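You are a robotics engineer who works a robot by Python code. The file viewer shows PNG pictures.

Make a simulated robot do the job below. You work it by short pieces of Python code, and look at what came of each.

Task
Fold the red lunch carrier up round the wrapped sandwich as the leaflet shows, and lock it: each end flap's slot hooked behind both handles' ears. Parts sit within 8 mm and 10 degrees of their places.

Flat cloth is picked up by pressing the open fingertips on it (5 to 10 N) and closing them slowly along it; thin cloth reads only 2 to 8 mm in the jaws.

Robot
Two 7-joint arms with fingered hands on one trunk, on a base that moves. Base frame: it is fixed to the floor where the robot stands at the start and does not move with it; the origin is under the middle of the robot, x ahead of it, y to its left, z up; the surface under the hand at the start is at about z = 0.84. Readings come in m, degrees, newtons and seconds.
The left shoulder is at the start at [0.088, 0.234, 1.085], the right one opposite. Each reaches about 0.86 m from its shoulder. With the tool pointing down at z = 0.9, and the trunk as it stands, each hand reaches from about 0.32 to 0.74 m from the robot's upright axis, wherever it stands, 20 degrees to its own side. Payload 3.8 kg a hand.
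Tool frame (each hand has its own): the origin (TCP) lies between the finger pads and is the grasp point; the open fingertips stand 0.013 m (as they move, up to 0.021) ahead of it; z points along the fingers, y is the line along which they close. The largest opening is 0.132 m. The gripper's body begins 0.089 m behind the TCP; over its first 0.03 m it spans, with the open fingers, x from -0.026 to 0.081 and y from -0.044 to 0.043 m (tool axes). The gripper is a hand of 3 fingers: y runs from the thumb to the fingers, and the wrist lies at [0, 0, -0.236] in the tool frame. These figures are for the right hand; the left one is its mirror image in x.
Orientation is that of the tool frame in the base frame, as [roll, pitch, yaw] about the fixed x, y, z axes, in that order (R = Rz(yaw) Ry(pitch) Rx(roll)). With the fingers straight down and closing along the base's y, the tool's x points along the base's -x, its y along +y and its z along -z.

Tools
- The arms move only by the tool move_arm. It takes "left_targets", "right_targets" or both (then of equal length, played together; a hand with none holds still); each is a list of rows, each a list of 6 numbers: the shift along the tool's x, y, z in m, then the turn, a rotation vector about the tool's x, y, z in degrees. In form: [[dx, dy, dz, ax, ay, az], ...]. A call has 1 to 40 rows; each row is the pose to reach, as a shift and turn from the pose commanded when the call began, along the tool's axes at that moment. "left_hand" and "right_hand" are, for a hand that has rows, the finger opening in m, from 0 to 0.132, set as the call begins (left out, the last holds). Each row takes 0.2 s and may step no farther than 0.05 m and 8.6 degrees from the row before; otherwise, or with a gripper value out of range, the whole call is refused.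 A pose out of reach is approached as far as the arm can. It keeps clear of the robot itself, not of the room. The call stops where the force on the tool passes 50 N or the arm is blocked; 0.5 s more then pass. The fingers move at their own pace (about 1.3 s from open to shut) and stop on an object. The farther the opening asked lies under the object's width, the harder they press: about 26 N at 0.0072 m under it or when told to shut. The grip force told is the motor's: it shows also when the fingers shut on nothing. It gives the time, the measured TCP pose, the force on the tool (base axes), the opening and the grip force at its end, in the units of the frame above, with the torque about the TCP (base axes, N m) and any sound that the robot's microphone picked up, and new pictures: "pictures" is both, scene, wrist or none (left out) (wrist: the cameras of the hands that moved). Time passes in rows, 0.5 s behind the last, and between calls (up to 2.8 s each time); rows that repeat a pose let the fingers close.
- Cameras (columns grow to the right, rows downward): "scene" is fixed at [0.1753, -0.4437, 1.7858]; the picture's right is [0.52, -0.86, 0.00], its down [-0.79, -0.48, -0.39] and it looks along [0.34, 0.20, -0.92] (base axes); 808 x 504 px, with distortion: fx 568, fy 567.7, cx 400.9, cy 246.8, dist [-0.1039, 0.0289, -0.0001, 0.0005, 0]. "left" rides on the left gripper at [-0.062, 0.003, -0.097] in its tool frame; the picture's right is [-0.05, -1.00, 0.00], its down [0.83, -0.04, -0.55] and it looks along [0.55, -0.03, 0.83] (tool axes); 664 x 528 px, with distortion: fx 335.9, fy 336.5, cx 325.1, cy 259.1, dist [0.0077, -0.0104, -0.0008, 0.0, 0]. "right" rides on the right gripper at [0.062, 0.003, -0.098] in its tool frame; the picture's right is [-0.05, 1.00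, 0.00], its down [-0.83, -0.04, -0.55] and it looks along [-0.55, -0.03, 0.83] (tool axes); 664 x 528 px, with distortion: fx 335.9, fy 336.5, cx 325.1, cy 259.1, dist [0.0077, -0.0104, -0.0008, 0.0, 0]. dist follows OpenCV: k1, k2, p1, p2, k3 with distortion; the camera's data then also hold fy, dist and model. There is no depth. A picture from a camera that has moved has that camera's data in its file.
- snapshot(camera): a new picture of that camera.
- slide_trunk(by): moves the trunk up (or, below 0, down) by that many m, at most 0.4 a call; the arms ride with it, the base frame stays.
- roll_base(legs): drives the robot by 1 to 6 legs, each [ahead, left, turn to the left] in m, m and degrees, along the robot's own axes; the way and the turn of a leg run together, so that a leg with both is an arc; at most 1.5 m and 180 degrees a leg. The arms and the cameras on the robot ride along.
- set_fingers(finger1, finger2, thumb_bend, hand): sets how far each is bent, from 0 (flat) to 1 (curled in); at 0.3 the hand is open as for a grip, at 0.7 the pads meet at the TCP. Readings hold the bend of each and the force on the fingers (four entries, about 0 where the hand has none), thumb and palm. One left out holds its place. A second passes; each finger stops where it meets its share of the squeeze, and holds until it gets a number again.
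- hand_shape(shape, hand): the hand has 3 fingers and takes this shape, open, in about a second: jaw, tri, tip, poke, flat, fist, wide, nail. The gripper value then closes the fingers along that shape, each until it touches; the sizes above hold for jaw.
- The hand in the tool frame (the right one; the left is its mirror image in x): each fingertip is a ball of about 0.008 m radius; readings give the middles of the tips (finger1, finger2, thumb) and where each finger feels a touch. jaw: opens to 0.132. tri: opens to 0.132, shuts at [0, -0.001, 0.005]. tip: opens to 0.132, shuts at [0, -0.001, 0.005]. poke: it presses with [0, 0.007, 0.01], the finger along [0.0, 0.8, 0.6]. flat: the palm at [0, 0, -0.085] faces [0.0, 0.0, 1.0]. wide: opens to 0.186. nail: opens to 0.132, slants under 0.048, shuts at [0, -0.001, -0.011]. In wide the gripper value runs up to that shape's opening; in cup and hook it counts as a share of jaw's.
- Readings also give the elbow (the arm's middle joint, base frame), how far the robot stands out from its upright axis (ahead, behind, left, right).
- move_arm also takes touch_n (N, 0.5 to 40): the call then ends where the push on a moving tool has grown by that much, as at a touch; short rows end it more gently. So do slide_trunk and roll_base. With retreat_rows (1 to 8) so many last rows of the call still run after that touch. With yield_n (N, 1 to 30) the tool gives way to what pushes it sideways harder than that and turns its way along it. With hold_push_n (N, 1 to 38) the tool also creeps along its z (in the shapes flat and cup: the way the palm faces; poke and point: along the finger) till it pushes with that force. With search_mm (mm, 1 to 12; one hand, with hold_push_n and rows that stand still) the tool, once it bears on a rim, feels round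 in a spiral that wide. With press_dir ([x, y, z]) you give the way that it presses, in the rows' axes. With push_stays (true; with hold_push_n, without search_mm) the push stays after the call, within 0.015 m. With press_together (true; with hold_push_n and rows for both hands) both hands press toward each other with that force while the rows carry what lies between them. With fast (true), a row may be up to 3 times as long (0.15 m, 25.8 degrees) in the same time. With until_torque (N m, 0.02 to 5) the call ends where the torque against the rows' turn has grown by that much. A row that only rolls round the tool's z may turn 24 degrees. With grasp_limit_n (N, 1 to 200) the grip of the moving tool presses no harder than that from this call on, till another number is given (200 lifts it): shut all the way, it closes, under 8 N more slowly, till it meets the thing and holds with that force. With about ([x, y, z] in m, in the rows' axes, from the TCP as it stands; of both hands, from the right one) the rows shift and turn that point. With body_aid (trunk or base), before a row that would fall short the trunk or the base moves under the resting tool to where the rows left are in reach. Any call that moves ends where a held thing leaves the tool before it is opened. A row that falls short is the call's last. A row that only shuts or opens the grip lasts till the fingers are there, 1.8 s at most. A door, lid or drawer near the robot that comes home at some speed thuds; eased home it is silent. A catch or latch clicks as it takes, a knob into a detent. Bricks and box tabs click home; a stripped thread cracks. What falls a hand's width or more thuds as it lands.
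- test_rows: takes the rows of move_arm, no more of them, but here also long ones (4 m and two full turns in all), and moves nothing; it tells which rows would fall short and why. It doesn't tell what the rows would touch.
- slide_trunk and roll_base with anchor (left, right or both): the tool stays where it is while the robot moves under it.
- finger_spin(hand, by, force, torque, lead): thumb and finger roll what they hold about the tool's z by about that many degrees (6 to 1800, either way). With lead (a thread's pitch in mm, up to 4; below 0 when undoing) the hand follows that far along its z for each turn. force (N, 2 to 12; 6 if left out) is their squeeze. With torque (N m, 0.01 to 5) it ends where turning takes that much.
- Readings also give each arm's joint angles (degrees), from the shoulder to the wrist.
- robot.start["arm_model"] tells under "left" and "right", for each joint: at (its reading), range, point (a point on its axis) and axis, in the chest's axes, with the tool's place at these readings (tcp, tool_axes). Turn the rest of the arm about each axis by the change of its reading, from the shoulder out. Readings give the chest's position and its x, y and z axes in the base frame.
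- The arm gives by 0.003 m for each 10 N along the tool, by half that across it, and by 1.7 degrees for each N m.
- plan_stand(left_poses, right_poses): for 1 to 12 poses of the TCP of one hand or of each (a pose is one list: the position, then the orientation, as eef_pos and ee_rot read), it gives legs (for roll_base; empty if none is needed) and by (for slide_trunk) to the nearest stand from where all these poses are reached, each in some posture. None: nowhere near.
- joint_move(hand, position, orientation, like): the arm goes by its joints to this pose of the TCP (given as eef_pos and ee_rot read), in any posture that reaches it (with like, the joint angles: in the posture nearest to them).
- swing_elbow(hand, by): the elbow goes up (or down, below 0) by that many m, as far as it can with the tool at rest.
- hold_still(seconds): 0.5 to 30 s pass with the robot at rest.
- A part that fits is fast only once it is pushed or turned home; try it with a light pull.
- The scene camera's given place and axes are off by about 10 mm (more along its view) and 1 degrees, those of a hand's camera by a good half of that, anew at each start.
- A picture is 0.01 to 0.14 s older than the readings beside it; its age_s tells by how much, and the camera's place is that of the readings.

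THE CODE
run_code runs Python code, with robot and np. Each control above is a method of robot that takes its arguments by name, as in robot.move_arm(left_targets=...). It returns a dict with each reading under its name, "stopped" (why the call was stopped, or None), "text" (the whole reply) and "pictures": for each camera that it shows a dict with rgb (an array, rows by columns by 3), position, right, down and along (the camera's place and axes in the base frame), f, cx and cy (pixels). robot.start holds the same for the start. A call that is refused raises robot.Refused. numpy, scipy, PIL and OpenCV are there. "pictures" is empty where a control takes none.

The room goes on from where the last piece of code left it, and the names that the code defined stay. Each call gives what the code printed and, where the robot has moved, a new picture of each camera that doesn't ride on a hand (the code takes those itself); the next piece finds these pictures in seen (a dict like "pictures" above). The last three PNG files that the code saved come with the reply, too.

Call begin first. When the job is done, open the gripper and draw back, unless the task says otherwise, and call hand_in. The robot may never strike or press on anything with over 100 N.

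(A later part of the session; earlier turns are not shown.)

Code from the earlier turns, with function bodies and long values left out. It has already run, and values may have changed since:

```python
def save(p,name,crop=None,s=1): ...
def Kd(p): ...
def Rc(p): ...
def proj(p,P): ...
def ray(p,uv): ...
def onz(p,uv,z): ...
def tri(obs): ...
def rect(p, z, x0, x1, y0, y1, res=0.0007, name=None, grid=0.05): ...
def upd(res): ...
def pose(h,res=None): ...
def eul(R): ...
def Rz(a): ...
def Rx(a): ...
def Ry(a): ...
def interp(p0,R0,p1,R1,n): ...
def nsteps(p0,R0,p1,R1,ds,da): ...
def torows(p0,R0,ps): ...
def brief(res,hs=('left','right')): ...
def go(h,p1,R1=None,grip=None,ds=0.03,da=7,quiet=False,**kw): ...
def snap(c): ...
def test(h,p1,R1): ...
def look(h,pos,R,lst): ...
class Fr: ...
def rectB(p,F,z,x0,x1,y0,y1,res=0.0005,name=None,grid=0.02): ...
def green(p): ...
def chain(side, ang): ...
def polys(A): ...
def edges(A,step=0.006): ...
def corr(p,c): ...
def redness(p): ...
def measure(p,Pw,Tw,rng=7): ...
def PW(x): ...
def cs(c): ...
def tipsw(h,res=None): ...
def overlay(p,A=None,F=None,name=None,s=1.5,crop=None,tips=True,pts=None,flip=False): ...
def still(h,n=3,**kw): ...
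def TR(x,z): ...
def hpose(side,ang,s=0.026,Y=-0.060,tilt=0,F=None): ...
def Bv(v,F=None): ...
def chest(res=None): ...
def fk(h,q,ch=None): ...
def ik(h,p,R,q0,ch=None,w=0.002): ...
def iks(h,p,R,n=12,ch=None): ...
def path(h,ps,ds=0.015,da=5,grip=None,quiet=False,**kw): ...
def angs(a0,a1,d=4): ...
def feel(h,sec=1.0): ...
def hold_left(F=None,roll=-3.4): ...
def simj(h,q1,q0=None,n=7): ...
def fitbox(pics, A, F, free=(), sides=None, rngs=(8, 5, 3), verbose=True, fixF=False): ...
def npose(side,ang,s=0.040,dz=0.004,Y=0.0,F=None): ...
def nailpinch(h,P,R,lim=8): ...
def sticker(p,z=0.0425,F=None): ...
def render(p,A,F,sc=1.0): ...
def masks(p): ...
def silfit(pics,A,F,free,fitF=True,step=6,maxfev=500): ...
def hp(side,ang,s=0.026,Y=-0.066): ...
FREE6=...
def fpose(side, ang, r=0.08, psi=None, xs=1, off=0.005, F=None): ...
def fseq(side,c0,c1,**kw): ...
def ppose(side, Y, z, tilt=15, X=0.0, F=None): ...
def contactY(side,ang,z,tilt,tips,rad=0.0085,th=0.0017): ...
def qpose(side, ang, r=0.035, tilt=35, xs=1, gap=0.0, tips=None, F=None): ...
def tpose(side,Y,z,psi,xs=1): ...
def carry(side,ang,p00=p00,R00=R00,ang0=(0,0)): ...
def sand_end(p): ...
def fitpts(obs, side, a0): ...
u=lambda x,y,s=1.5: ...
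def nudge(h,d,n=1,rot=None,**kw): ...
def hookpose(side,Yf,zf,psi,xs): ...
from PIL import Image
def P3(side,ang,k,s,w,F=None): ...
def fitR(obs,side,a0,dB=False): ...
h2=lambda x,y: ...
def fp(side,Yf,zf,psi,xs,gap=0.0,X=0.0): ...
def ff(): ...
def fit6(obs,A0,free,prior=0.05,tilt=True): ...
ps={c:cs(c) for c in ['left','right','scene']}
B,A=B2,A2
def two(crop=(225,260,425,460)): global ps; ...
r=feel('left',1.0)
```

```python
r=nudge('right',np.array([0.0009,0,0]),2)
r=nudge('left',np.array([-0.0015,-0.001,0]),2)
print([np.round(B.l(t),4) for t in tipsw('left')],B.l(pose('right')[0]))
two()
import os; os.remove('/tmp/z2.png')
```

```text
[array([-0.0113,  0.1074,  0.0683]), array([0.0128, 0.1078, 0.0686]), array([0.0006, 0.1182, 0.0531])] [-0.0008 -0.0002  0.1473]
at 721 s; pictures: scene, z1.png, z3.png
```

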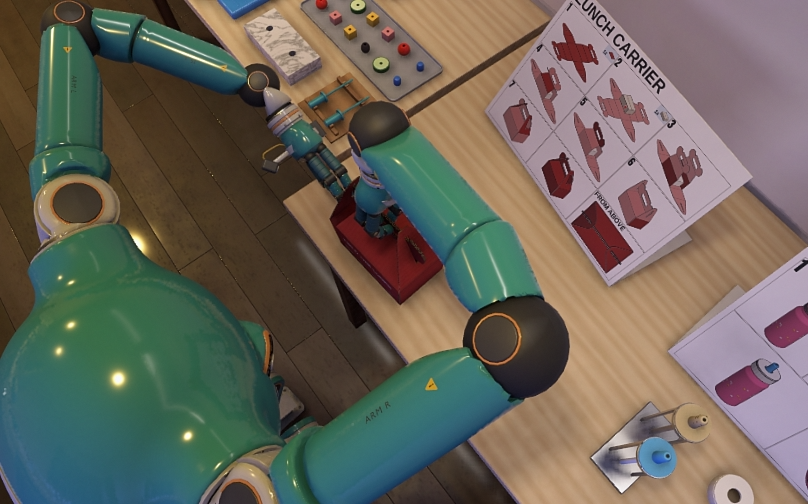

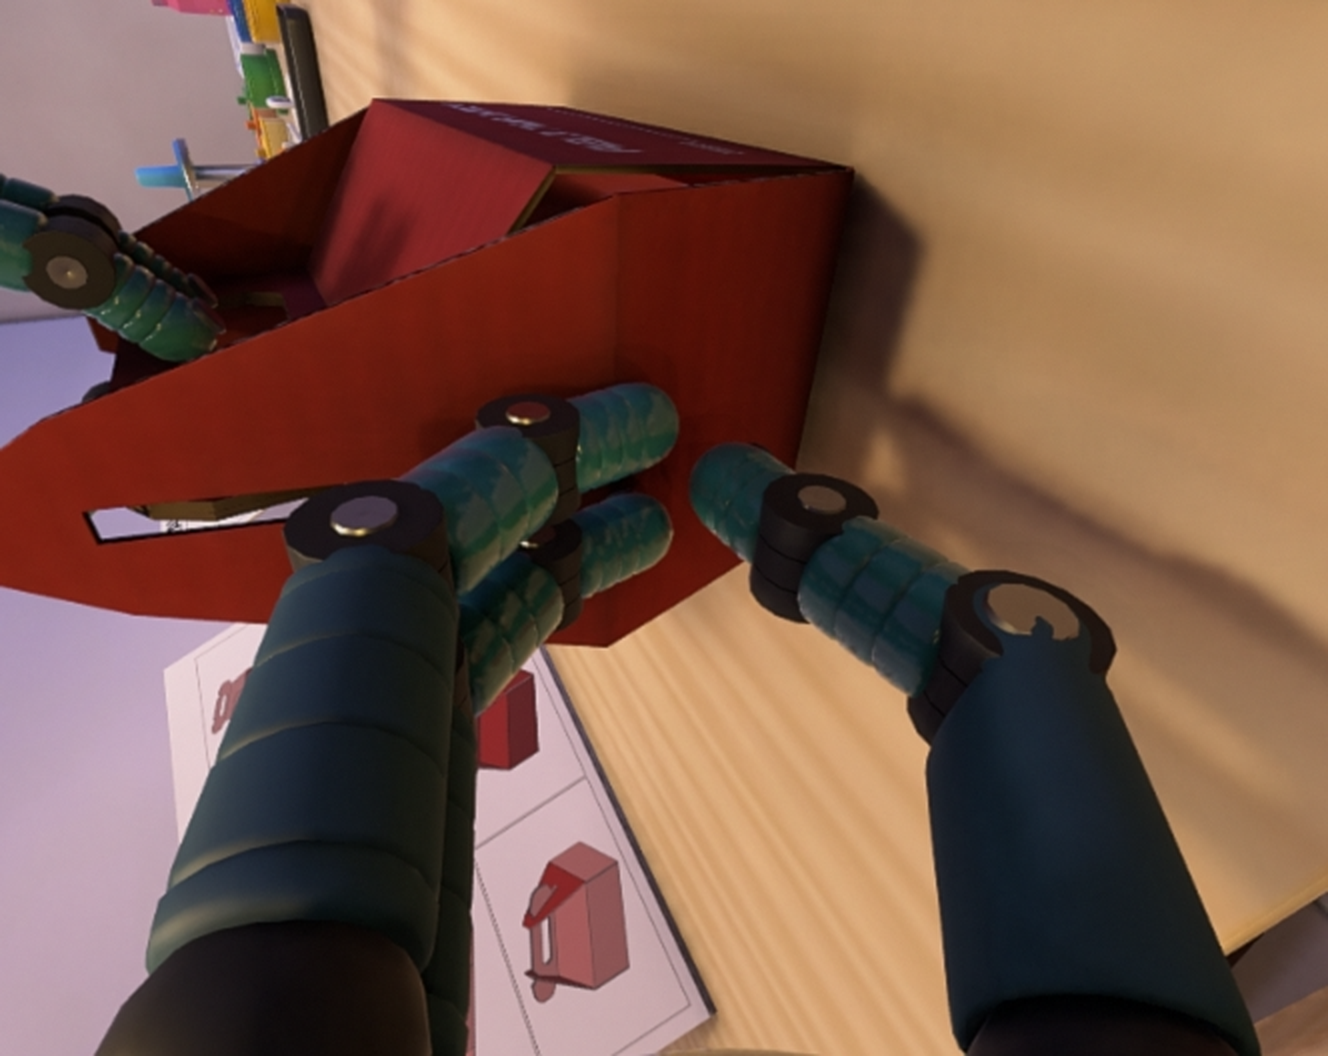

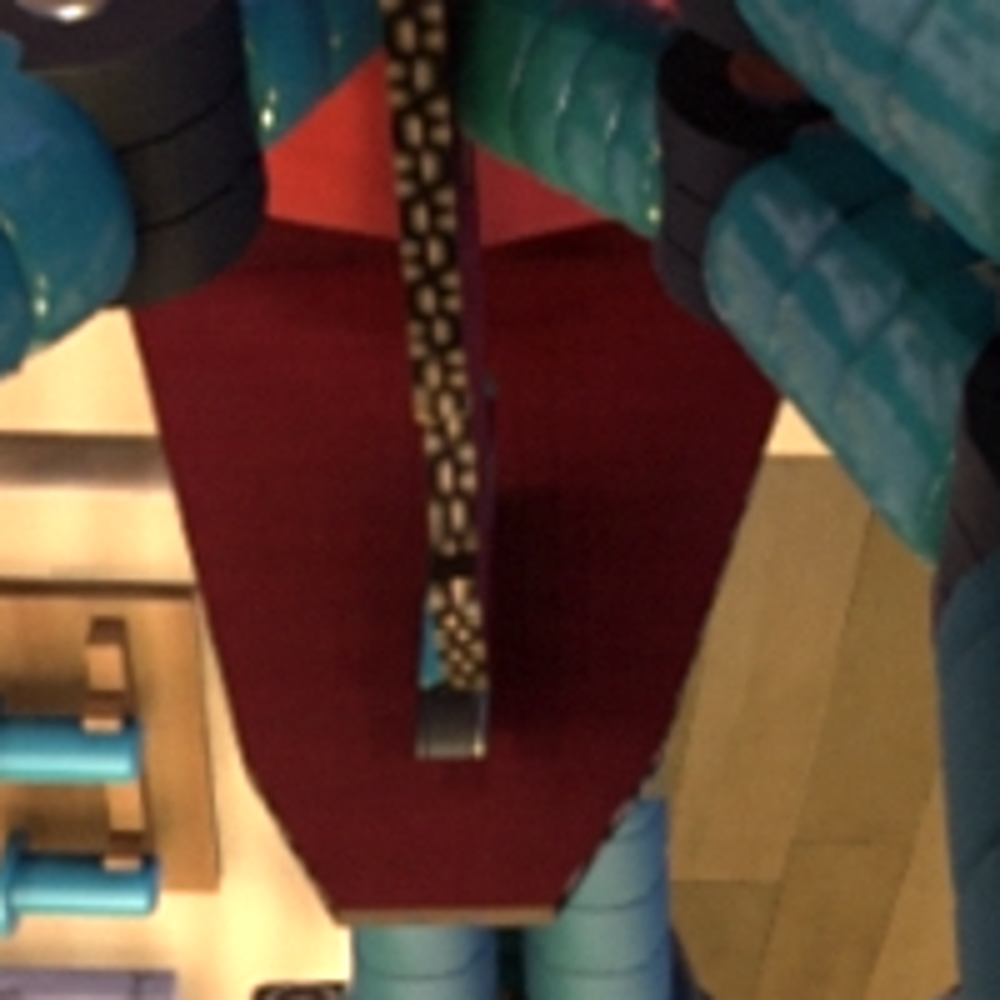

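```python
r=nudge('right',np.array([0.0007,0,0]),2)
print(B.l(pose('right')[0]))
r=nudge('left',np.array([0,-0.004,0]),5)
r=feel('left',1.0); print(ff())
print([np.round(B.l(t),4) for t in tipsw('left')],B.l(pose('right')[0]))
two(); os.remove('/tmp/z2.png')
```

```text
[-0.0003 -0.0006  0.1473]
  feel left F(box) [ 0.51  1.82 -0.4 ] M [-0.012  0.007 -0.02 ] [1.7, 0.2, 0.0, 0.0, 0.1, 0.0] tcp [0.0002 0.1141 0.0616]
{'left': {'left_ft_force': [1.0, 1.6, -0.4], 'left_mean force': [0.6, 1.6, 0.2], 'left_finger_force': 0.0, 'left_finger forces': [1.7, 0.2, 0.0, 0.0, 0.1, 0.0]}, 'right': {'right_ft_force': [-1.2, -1.4, 0.7], 'right_mean force': [-0.3, -1.0, 0.3], 'right_finger_force': 11.9, 'right_finger forces': [5.3, 6.7, 0.0, 0.0, 11.8, 0.0]}}
[array([-0.0119,  0.1049,  0.0662]), array([0.0122, 0.1054, 0.0664]), array([-0.0001,  0.1157,  0.051 ])] [-0.     -0.001   0.1452]
at 724 s; pictures: scene, z1.png, z3.png
```

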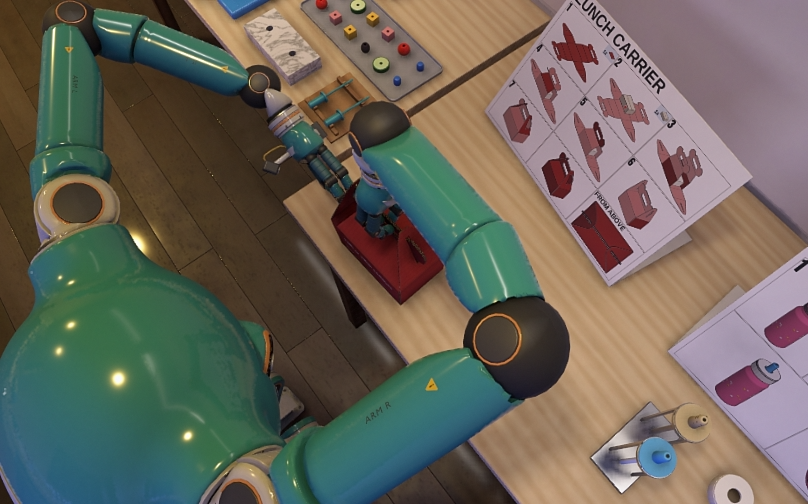

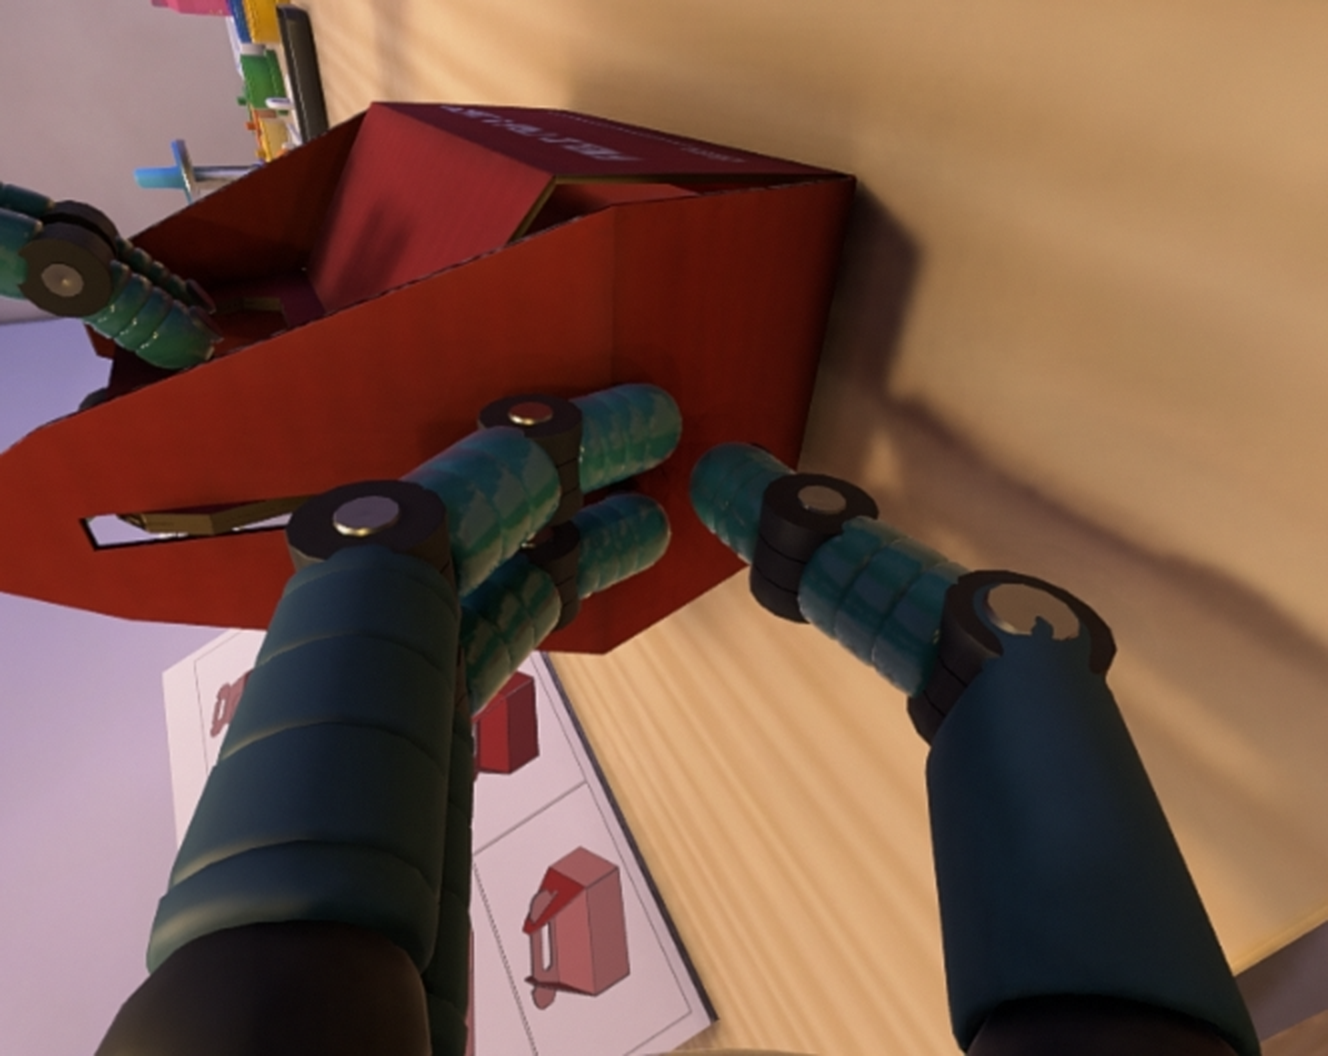

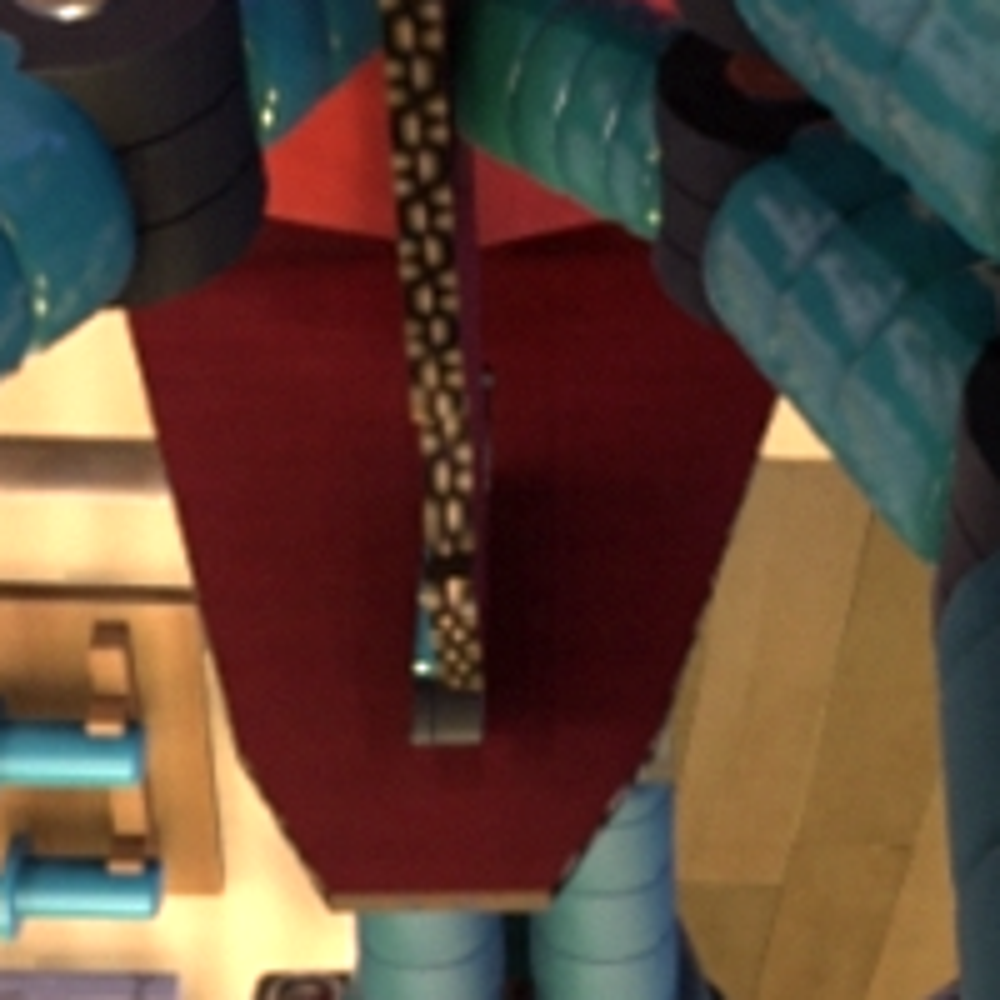

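```python
r=nudge('right',np.array([0.001,0,0]),2)
print(B.l(pose('right')[0]))
r=nudge('left',np.array([0.0005,-0.007,0.001]),8)
r=feel('left',1.0); print(ff())
print([np.round(B.l(t),4) for t in tipsw('left')],B.l(pose('right')[0]))
two()
```

```text
[ 0.0011 -0.0009  0.1466]
  feel left F(box) [0.2 3.6 0.2] M [-0.011  0.038 -0.07 ] [3.1, 0.6, 0.0, 0.0, 0.1, 0.1] tcp [0.001  0.107  0.0634]
{'left': {'left_ft_force': [1.2, 3.4, 0.2], 'left_mean force': [0.8, 3.8, 0.0], 'left_finger_force': 0.1, 'left_finger forces': [3.1, 0.6, 0.0, 0.0, 0.1, 0.1]}, 'right': {'right_ft_force': [-1.9, -3.3, 2.1], 'right_mean force': [-0.5, -3.1, 0.6], 'right_finger_force': 12.0, 'right_finger forces': [5.5, 6.6, 0.1, 0.0, 12.2, 0.0]}}
[array([-0.0112,  0.098 ,  0.0692]), array([0.0126, 0.0979, 0.0697]), array([0.0007, 0.1086, 0.0528])] [ 0.0012 -0.0011  0.1465]
at 727 s; pictures: scene, z1.png, z2.png, z3.png
```

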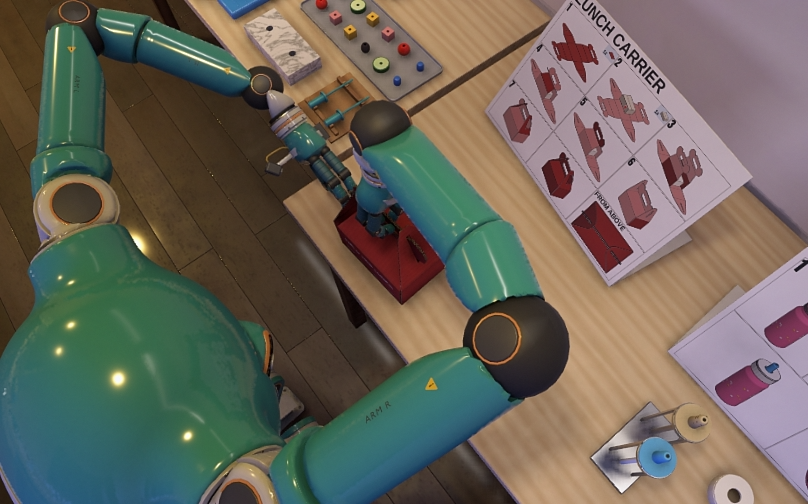

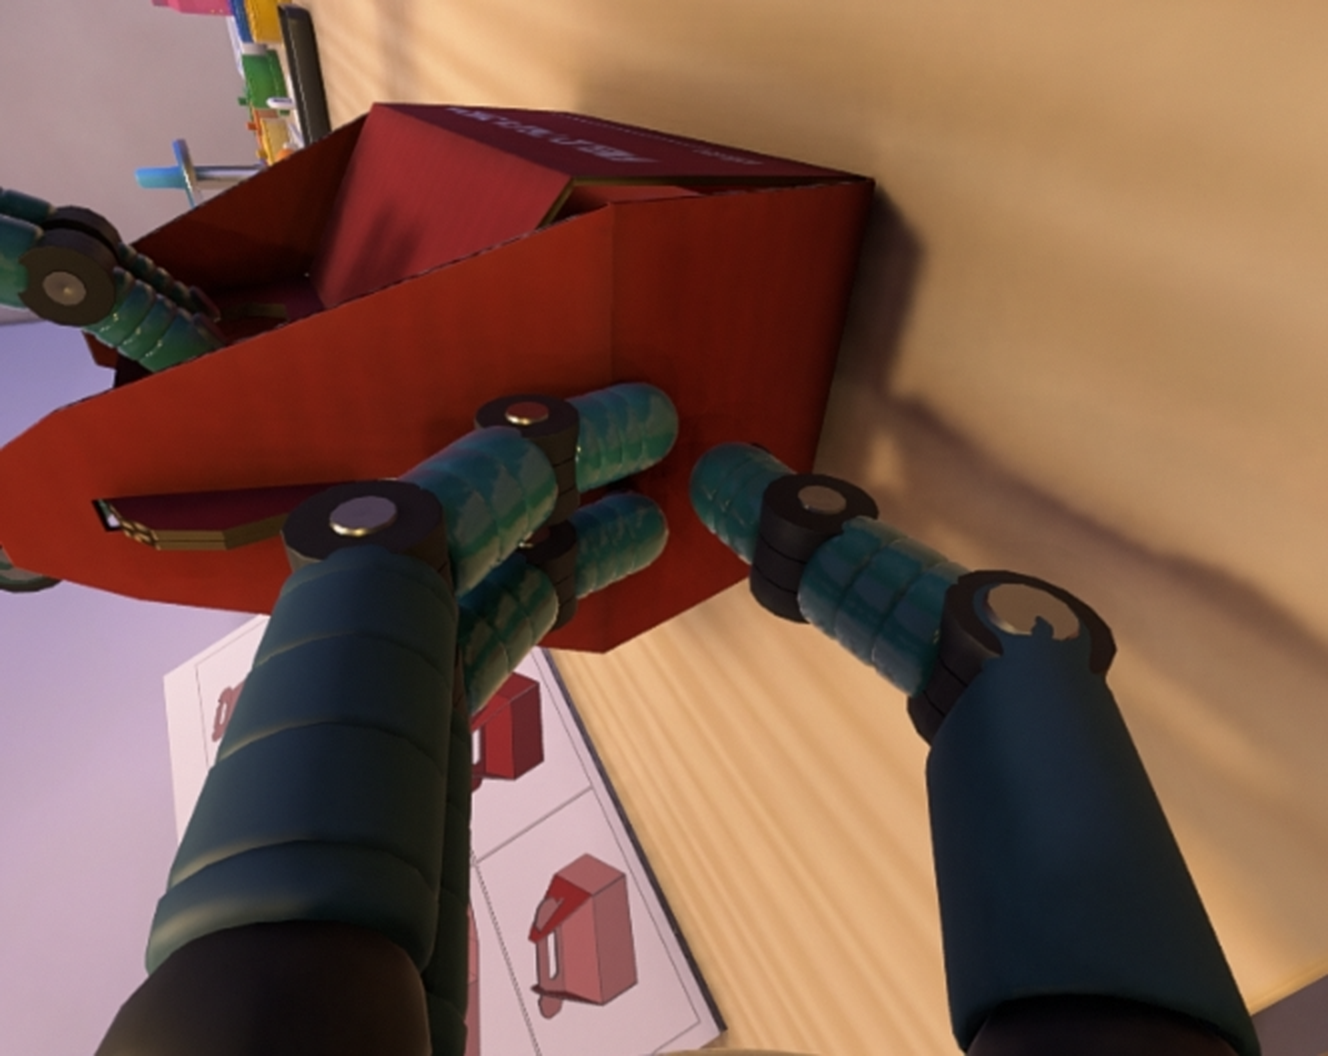

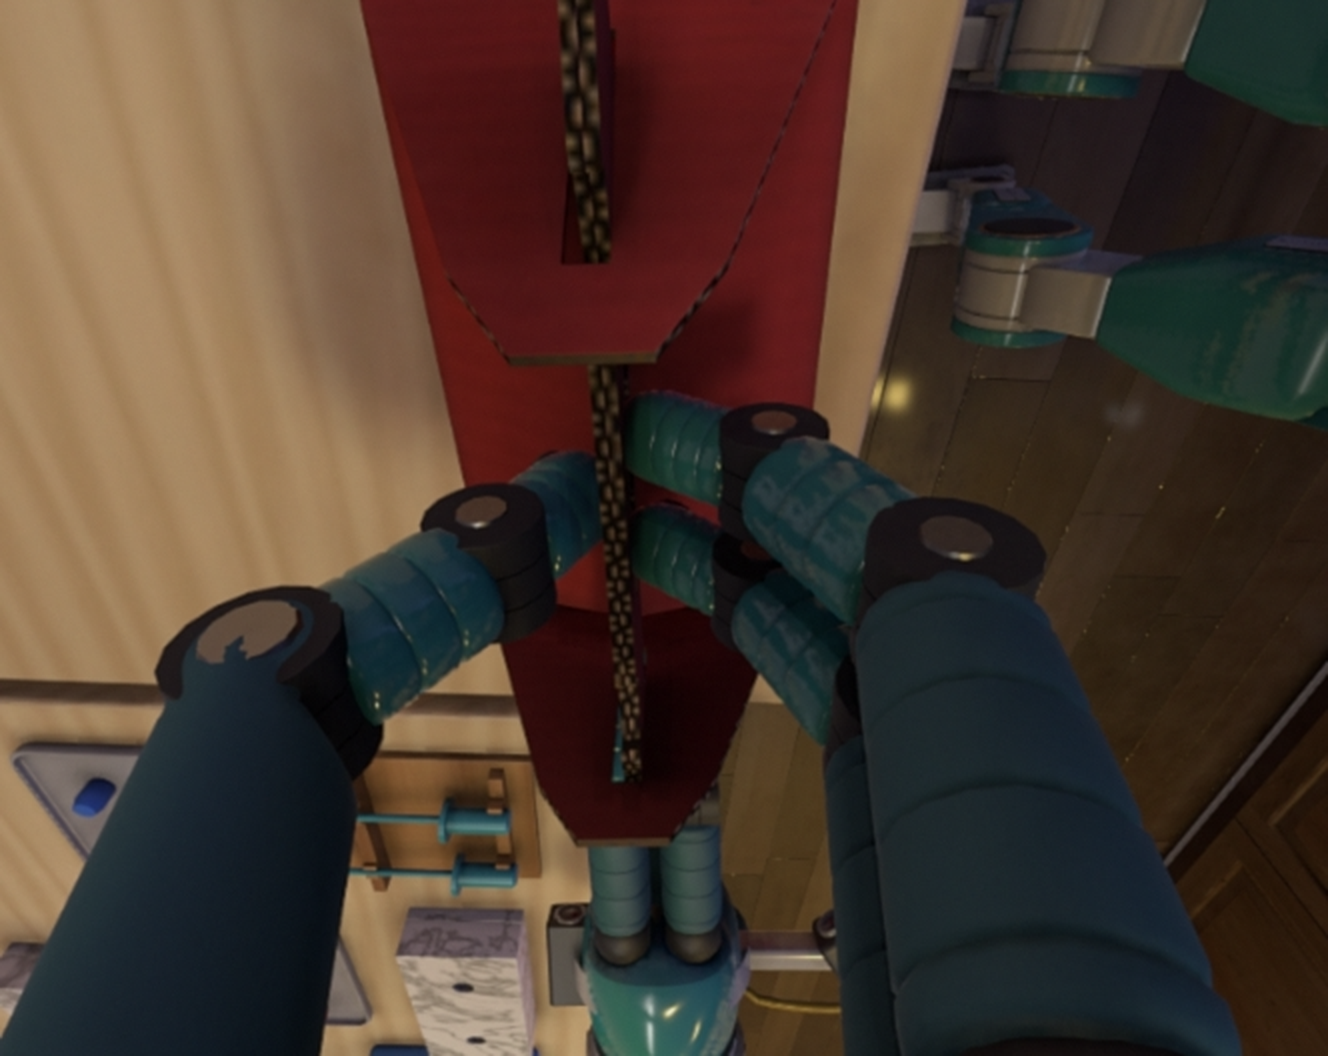

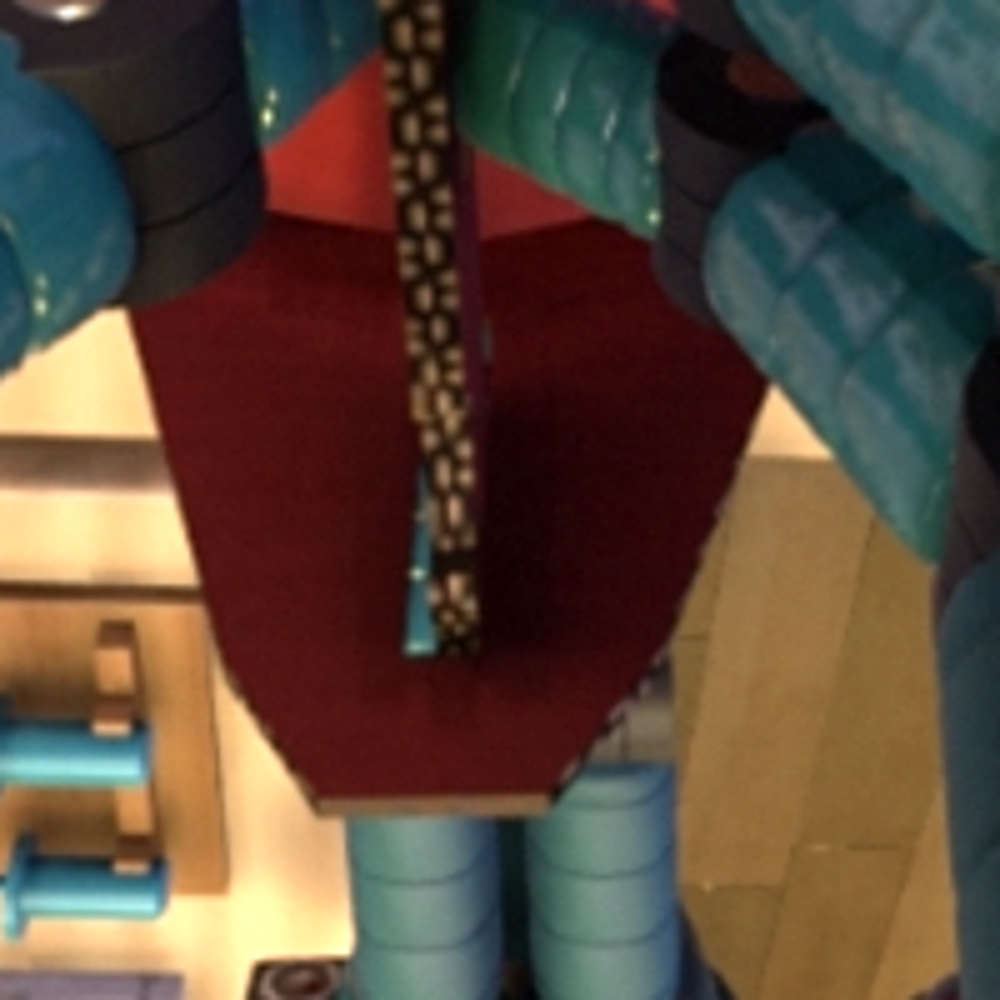

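```python
r=nudge('right',np.array([0.001,0,-0.003]),4)
print(B.l(pose('right')[0]))
r=nudge('left',np.array([0.0005,-0.006,0.0]),8)
print([l_ for l_ in r['text'].split('\n') if 'sound' in l_.lower() or 'click' in l_.lower()], r['stopped'])
r=feel('left',1.0); print(ff())
print([np.round(B.l(t),4) for t in tipsw('left')],B.l(pose('right')[0]))
two()
```

```text
[ 0.0024 -0.0018  0.144 ]
[] None
  feel left F(box) [-0.89  2.34 -1.8 ] M [-0.004 -0.022  0.   ] [2.6, 1.0, 0.0, 0.1, 0.1, 0.0] tcp [0.0025 0.1004 0.0642]
{'left': {'left_ft_force': [-0.2, 2.5, -1.8], 'left_mean force': [0.4, 3.5, -1.5], 'left_finger_force': 0.0, 'left_finger forces': [2.6, 1.0, 0.0, 0.1, 0.1, 0.0]}, 'right': {'right_ft_force': [-0.3, -1.6, 1.5], 'right_mean force': [-1.0, -3.3, 1.3], 'right_finger_force': 11.9, 'right_finger forces': [5.1, 7.0, 0.0, 0.0, 12.2, 0.0]}}
[array([-0.0099,  0.09  ,  0.0697]), array([0.0148, 0.0899, 0.0698]), array([0.0022, 0.102 , 0.0536])] [ 0.0026 -0.0012  0.1435]
at 731 s; pictures: scene, z1.png, z2.png, z3.png
```

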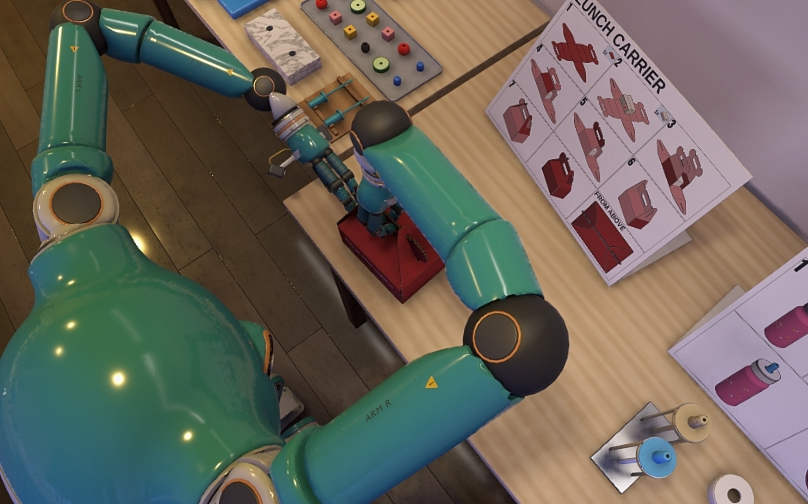

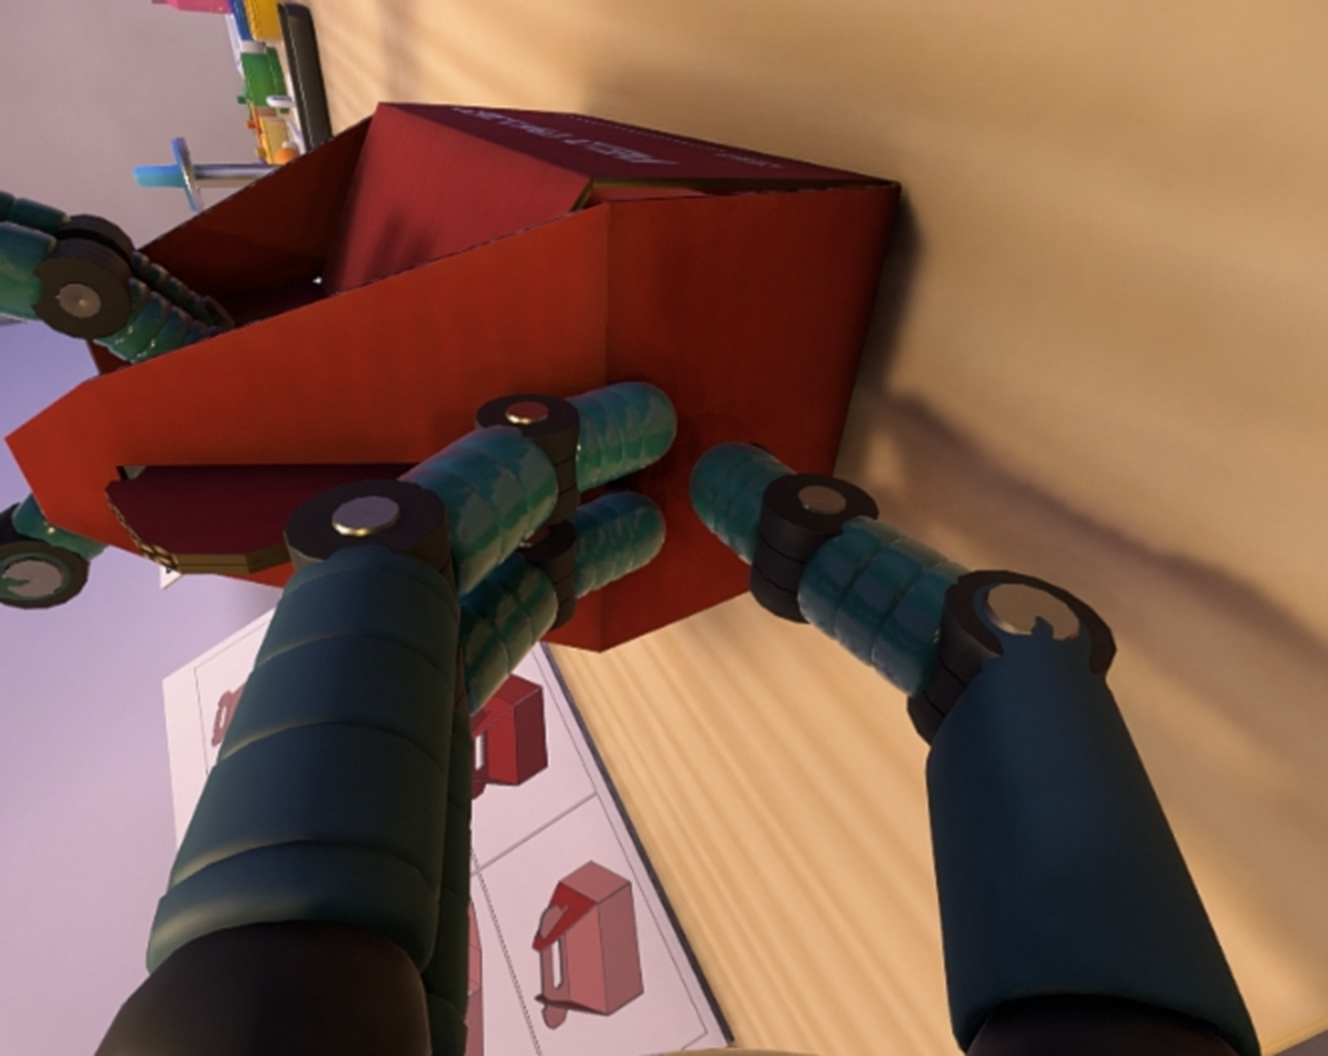

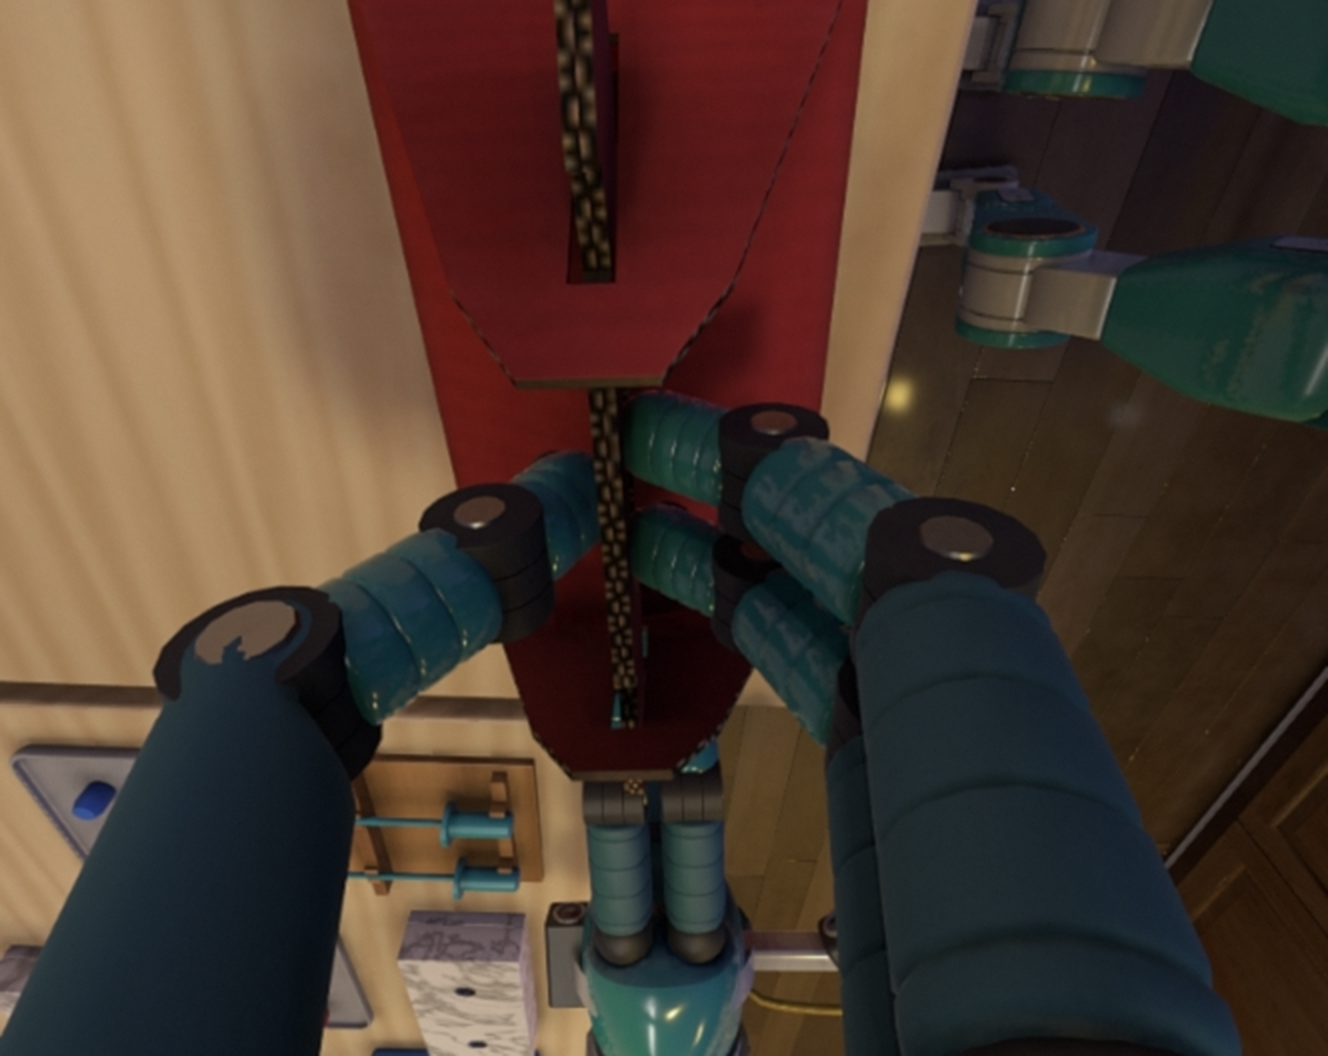

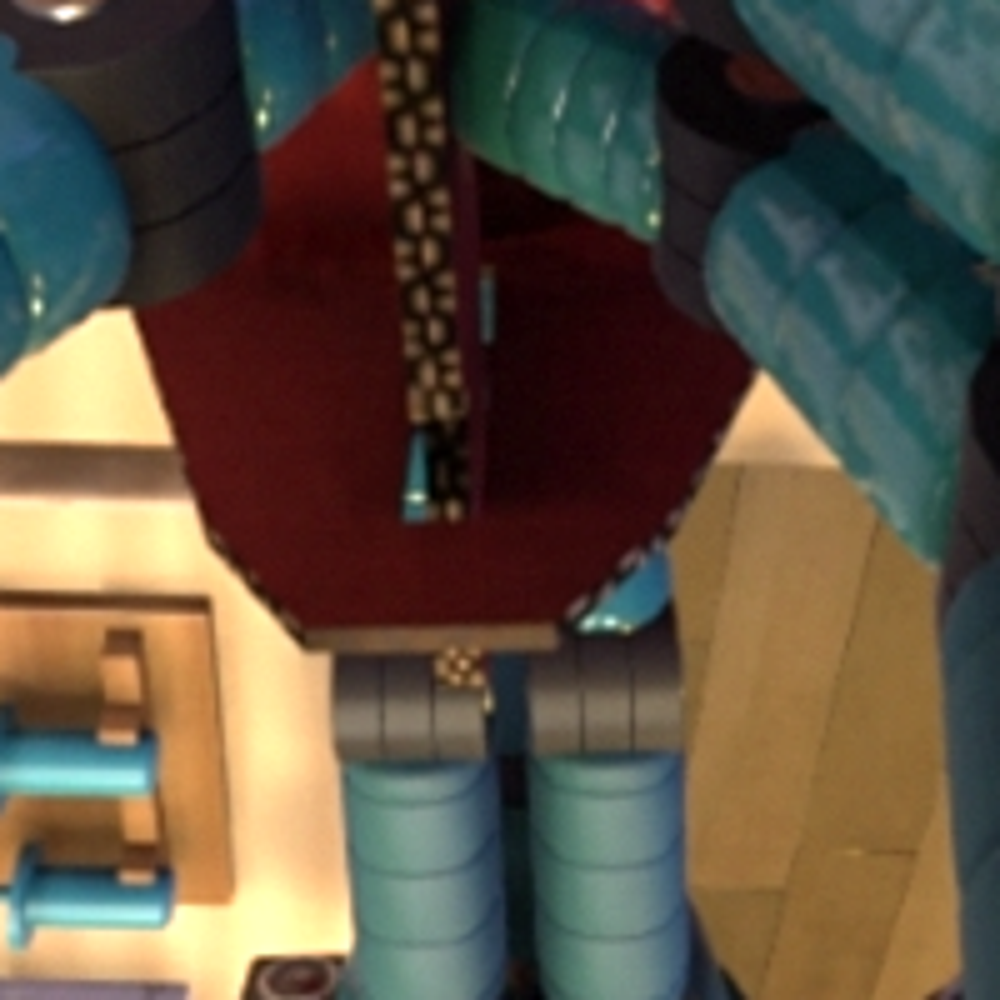

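```python
pl=ps['left']; pr=ps['right']
print(chain('L',[90,25]))
wn=-49.5 if chain('L',[90,25])[0][2][0]>0 else 49.5   # w of the near edge
sg=np.sign(wn)
obs=[(pl,'L',0,0,wn,h2(900,188)),(pl,'L',1,0,wn,h2(608,203)),(pl,'L',1,0,-wn,h2(601,651)),(pl,'L',1,87,19*sg,h2(87,381)),(pl,'L',1,103,9*sg,h2(6,439)),(pl,'L',1,103,-9*sg,h2(49,522)),(pl,'L',1,87.5,3.2*sg,h2(116,466)),
(pl,'near',0,70,-78,h2(590,179)),(pl,'near',0,70,78,h2(380,102)),(pl,'near',2,33,-85.5,h2(246,555)),(pl,'near',2,43,-81,h2(178,555)),(pl,'near',2,52.5,-57,h2(105,493)),(pl,'near',0,0,78,h2(575,115))]
x_,A_,res_=fit6(obs,A,FREE6+[('L',0),('L',1)]); print(x_,{k:np.array(v).tolist() for k,v in A_.items()},res_)
print('ridge',P3('near',A_['near'],2,0,0), 'slot end',P3('L',A_['L'],1,87.5,0))
r=nudge('left',np.array([0.0,-0.003,0.001]),4)
r=feel('left',1.0); print(ff())
r=nudge('right',np.array([0.0,0,0.004]),5)
r=feel('left',1.0); print(ff())
print([np.round(B.l(t),4) for t in tipsw('left')],B.l(pose('right')[0]))
two()
```

```text
[(array([0.   , 0.08 , 0.002]), array([0., 0., 1.]), array([-1.,  0.,  0.])), (array([0.   , 0.08 , 0.072]), array([ 0.    , -0.4226,  0.9063]), array([-1.,  0.,  0.]))]
[ 2.9 -2.3  0.2 -0.4 -0.2] {'far': [88.2, 62.1, -58.6], 'near': [88.3, 62.0, -62.0], 'L': [86.9, 26.2], 'R': [89.1, 28.1]} [-0.3 -1.3 -0.7 -0.2 -0.3 -0.2 -1.9  1.3  0.5 -0.4  2.1  0.9  0.5 -0.   0.1 -0.1 -0.5  0.   1.6  0.3 -2.5  0.3  1.  -0.4  0.7 -0.9]
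ridge [-0.0008  0.      0.1012] slot end [0.     0.0495 0.1524]
  feel left F(box) [-0.07  3.83 -0.3 ] M [-0.022  0.004 -0.04 ] [1.9, 1.5, 0.0, 0.0, 0.1, 0.1] tcp [0.0023 0.0983 0.0644]
{'left': {'left_ft_force': [1.0, 3.7, -0.3], 'left_mean force': [1.5, 3.0, -0.5], 'left_finger_force': 0.0, 'left_finger forces': [1.9, 1.5, 0.0, 0.0, 0.1, 0.1]}, 'right': {'right_ft_force': [-0.1, -3.8, 1.0], 'right_mean force': [-0.9, -3.4, 0.9], 'right_finger_force': 11.5, 'right_finger forces': [5.1, 7.1, 0.0, 0.0, 12.2, 0.0]}}
  feel left F(box) [ 0.53  1.4  -0.8 ] M [ 0.012 -0.007  0.04 ] [1.0, 0.1, 0.0, 0.1, 0.0, 0.0] tcp [0.0013 0.097  0.0653]
{'left': {'left_ft_force': [0.9, 1.2, -0.8], 'left_mean force': [0.5, 1.3, -0.5], 'left_finger_force': 0.1, 'left_finger forces': [1.0, 0.1, 0.0, 0.1, 0.0, 0.0]}, 'right': {'right_ft_force': [-1.0, -1.5, 0.7], 'right_mean force': [-0.4, -1.4, 0.1], 'right_finger_force': 12.3, 'right_finger forces': [5.2, 6.8, 0.1, 0.0, 11.9, 0.1]}}
[array([-0.0109,  0.0872,  0.071 ]), array([0.0135, 0.0879, 0.0716]), array([0.0011, 0.0986, 0.0547])] [ 0.0025 -0.0001  0.1466]
at 736 s; pictures: scene, z1.png, z2.png, z3.png
```

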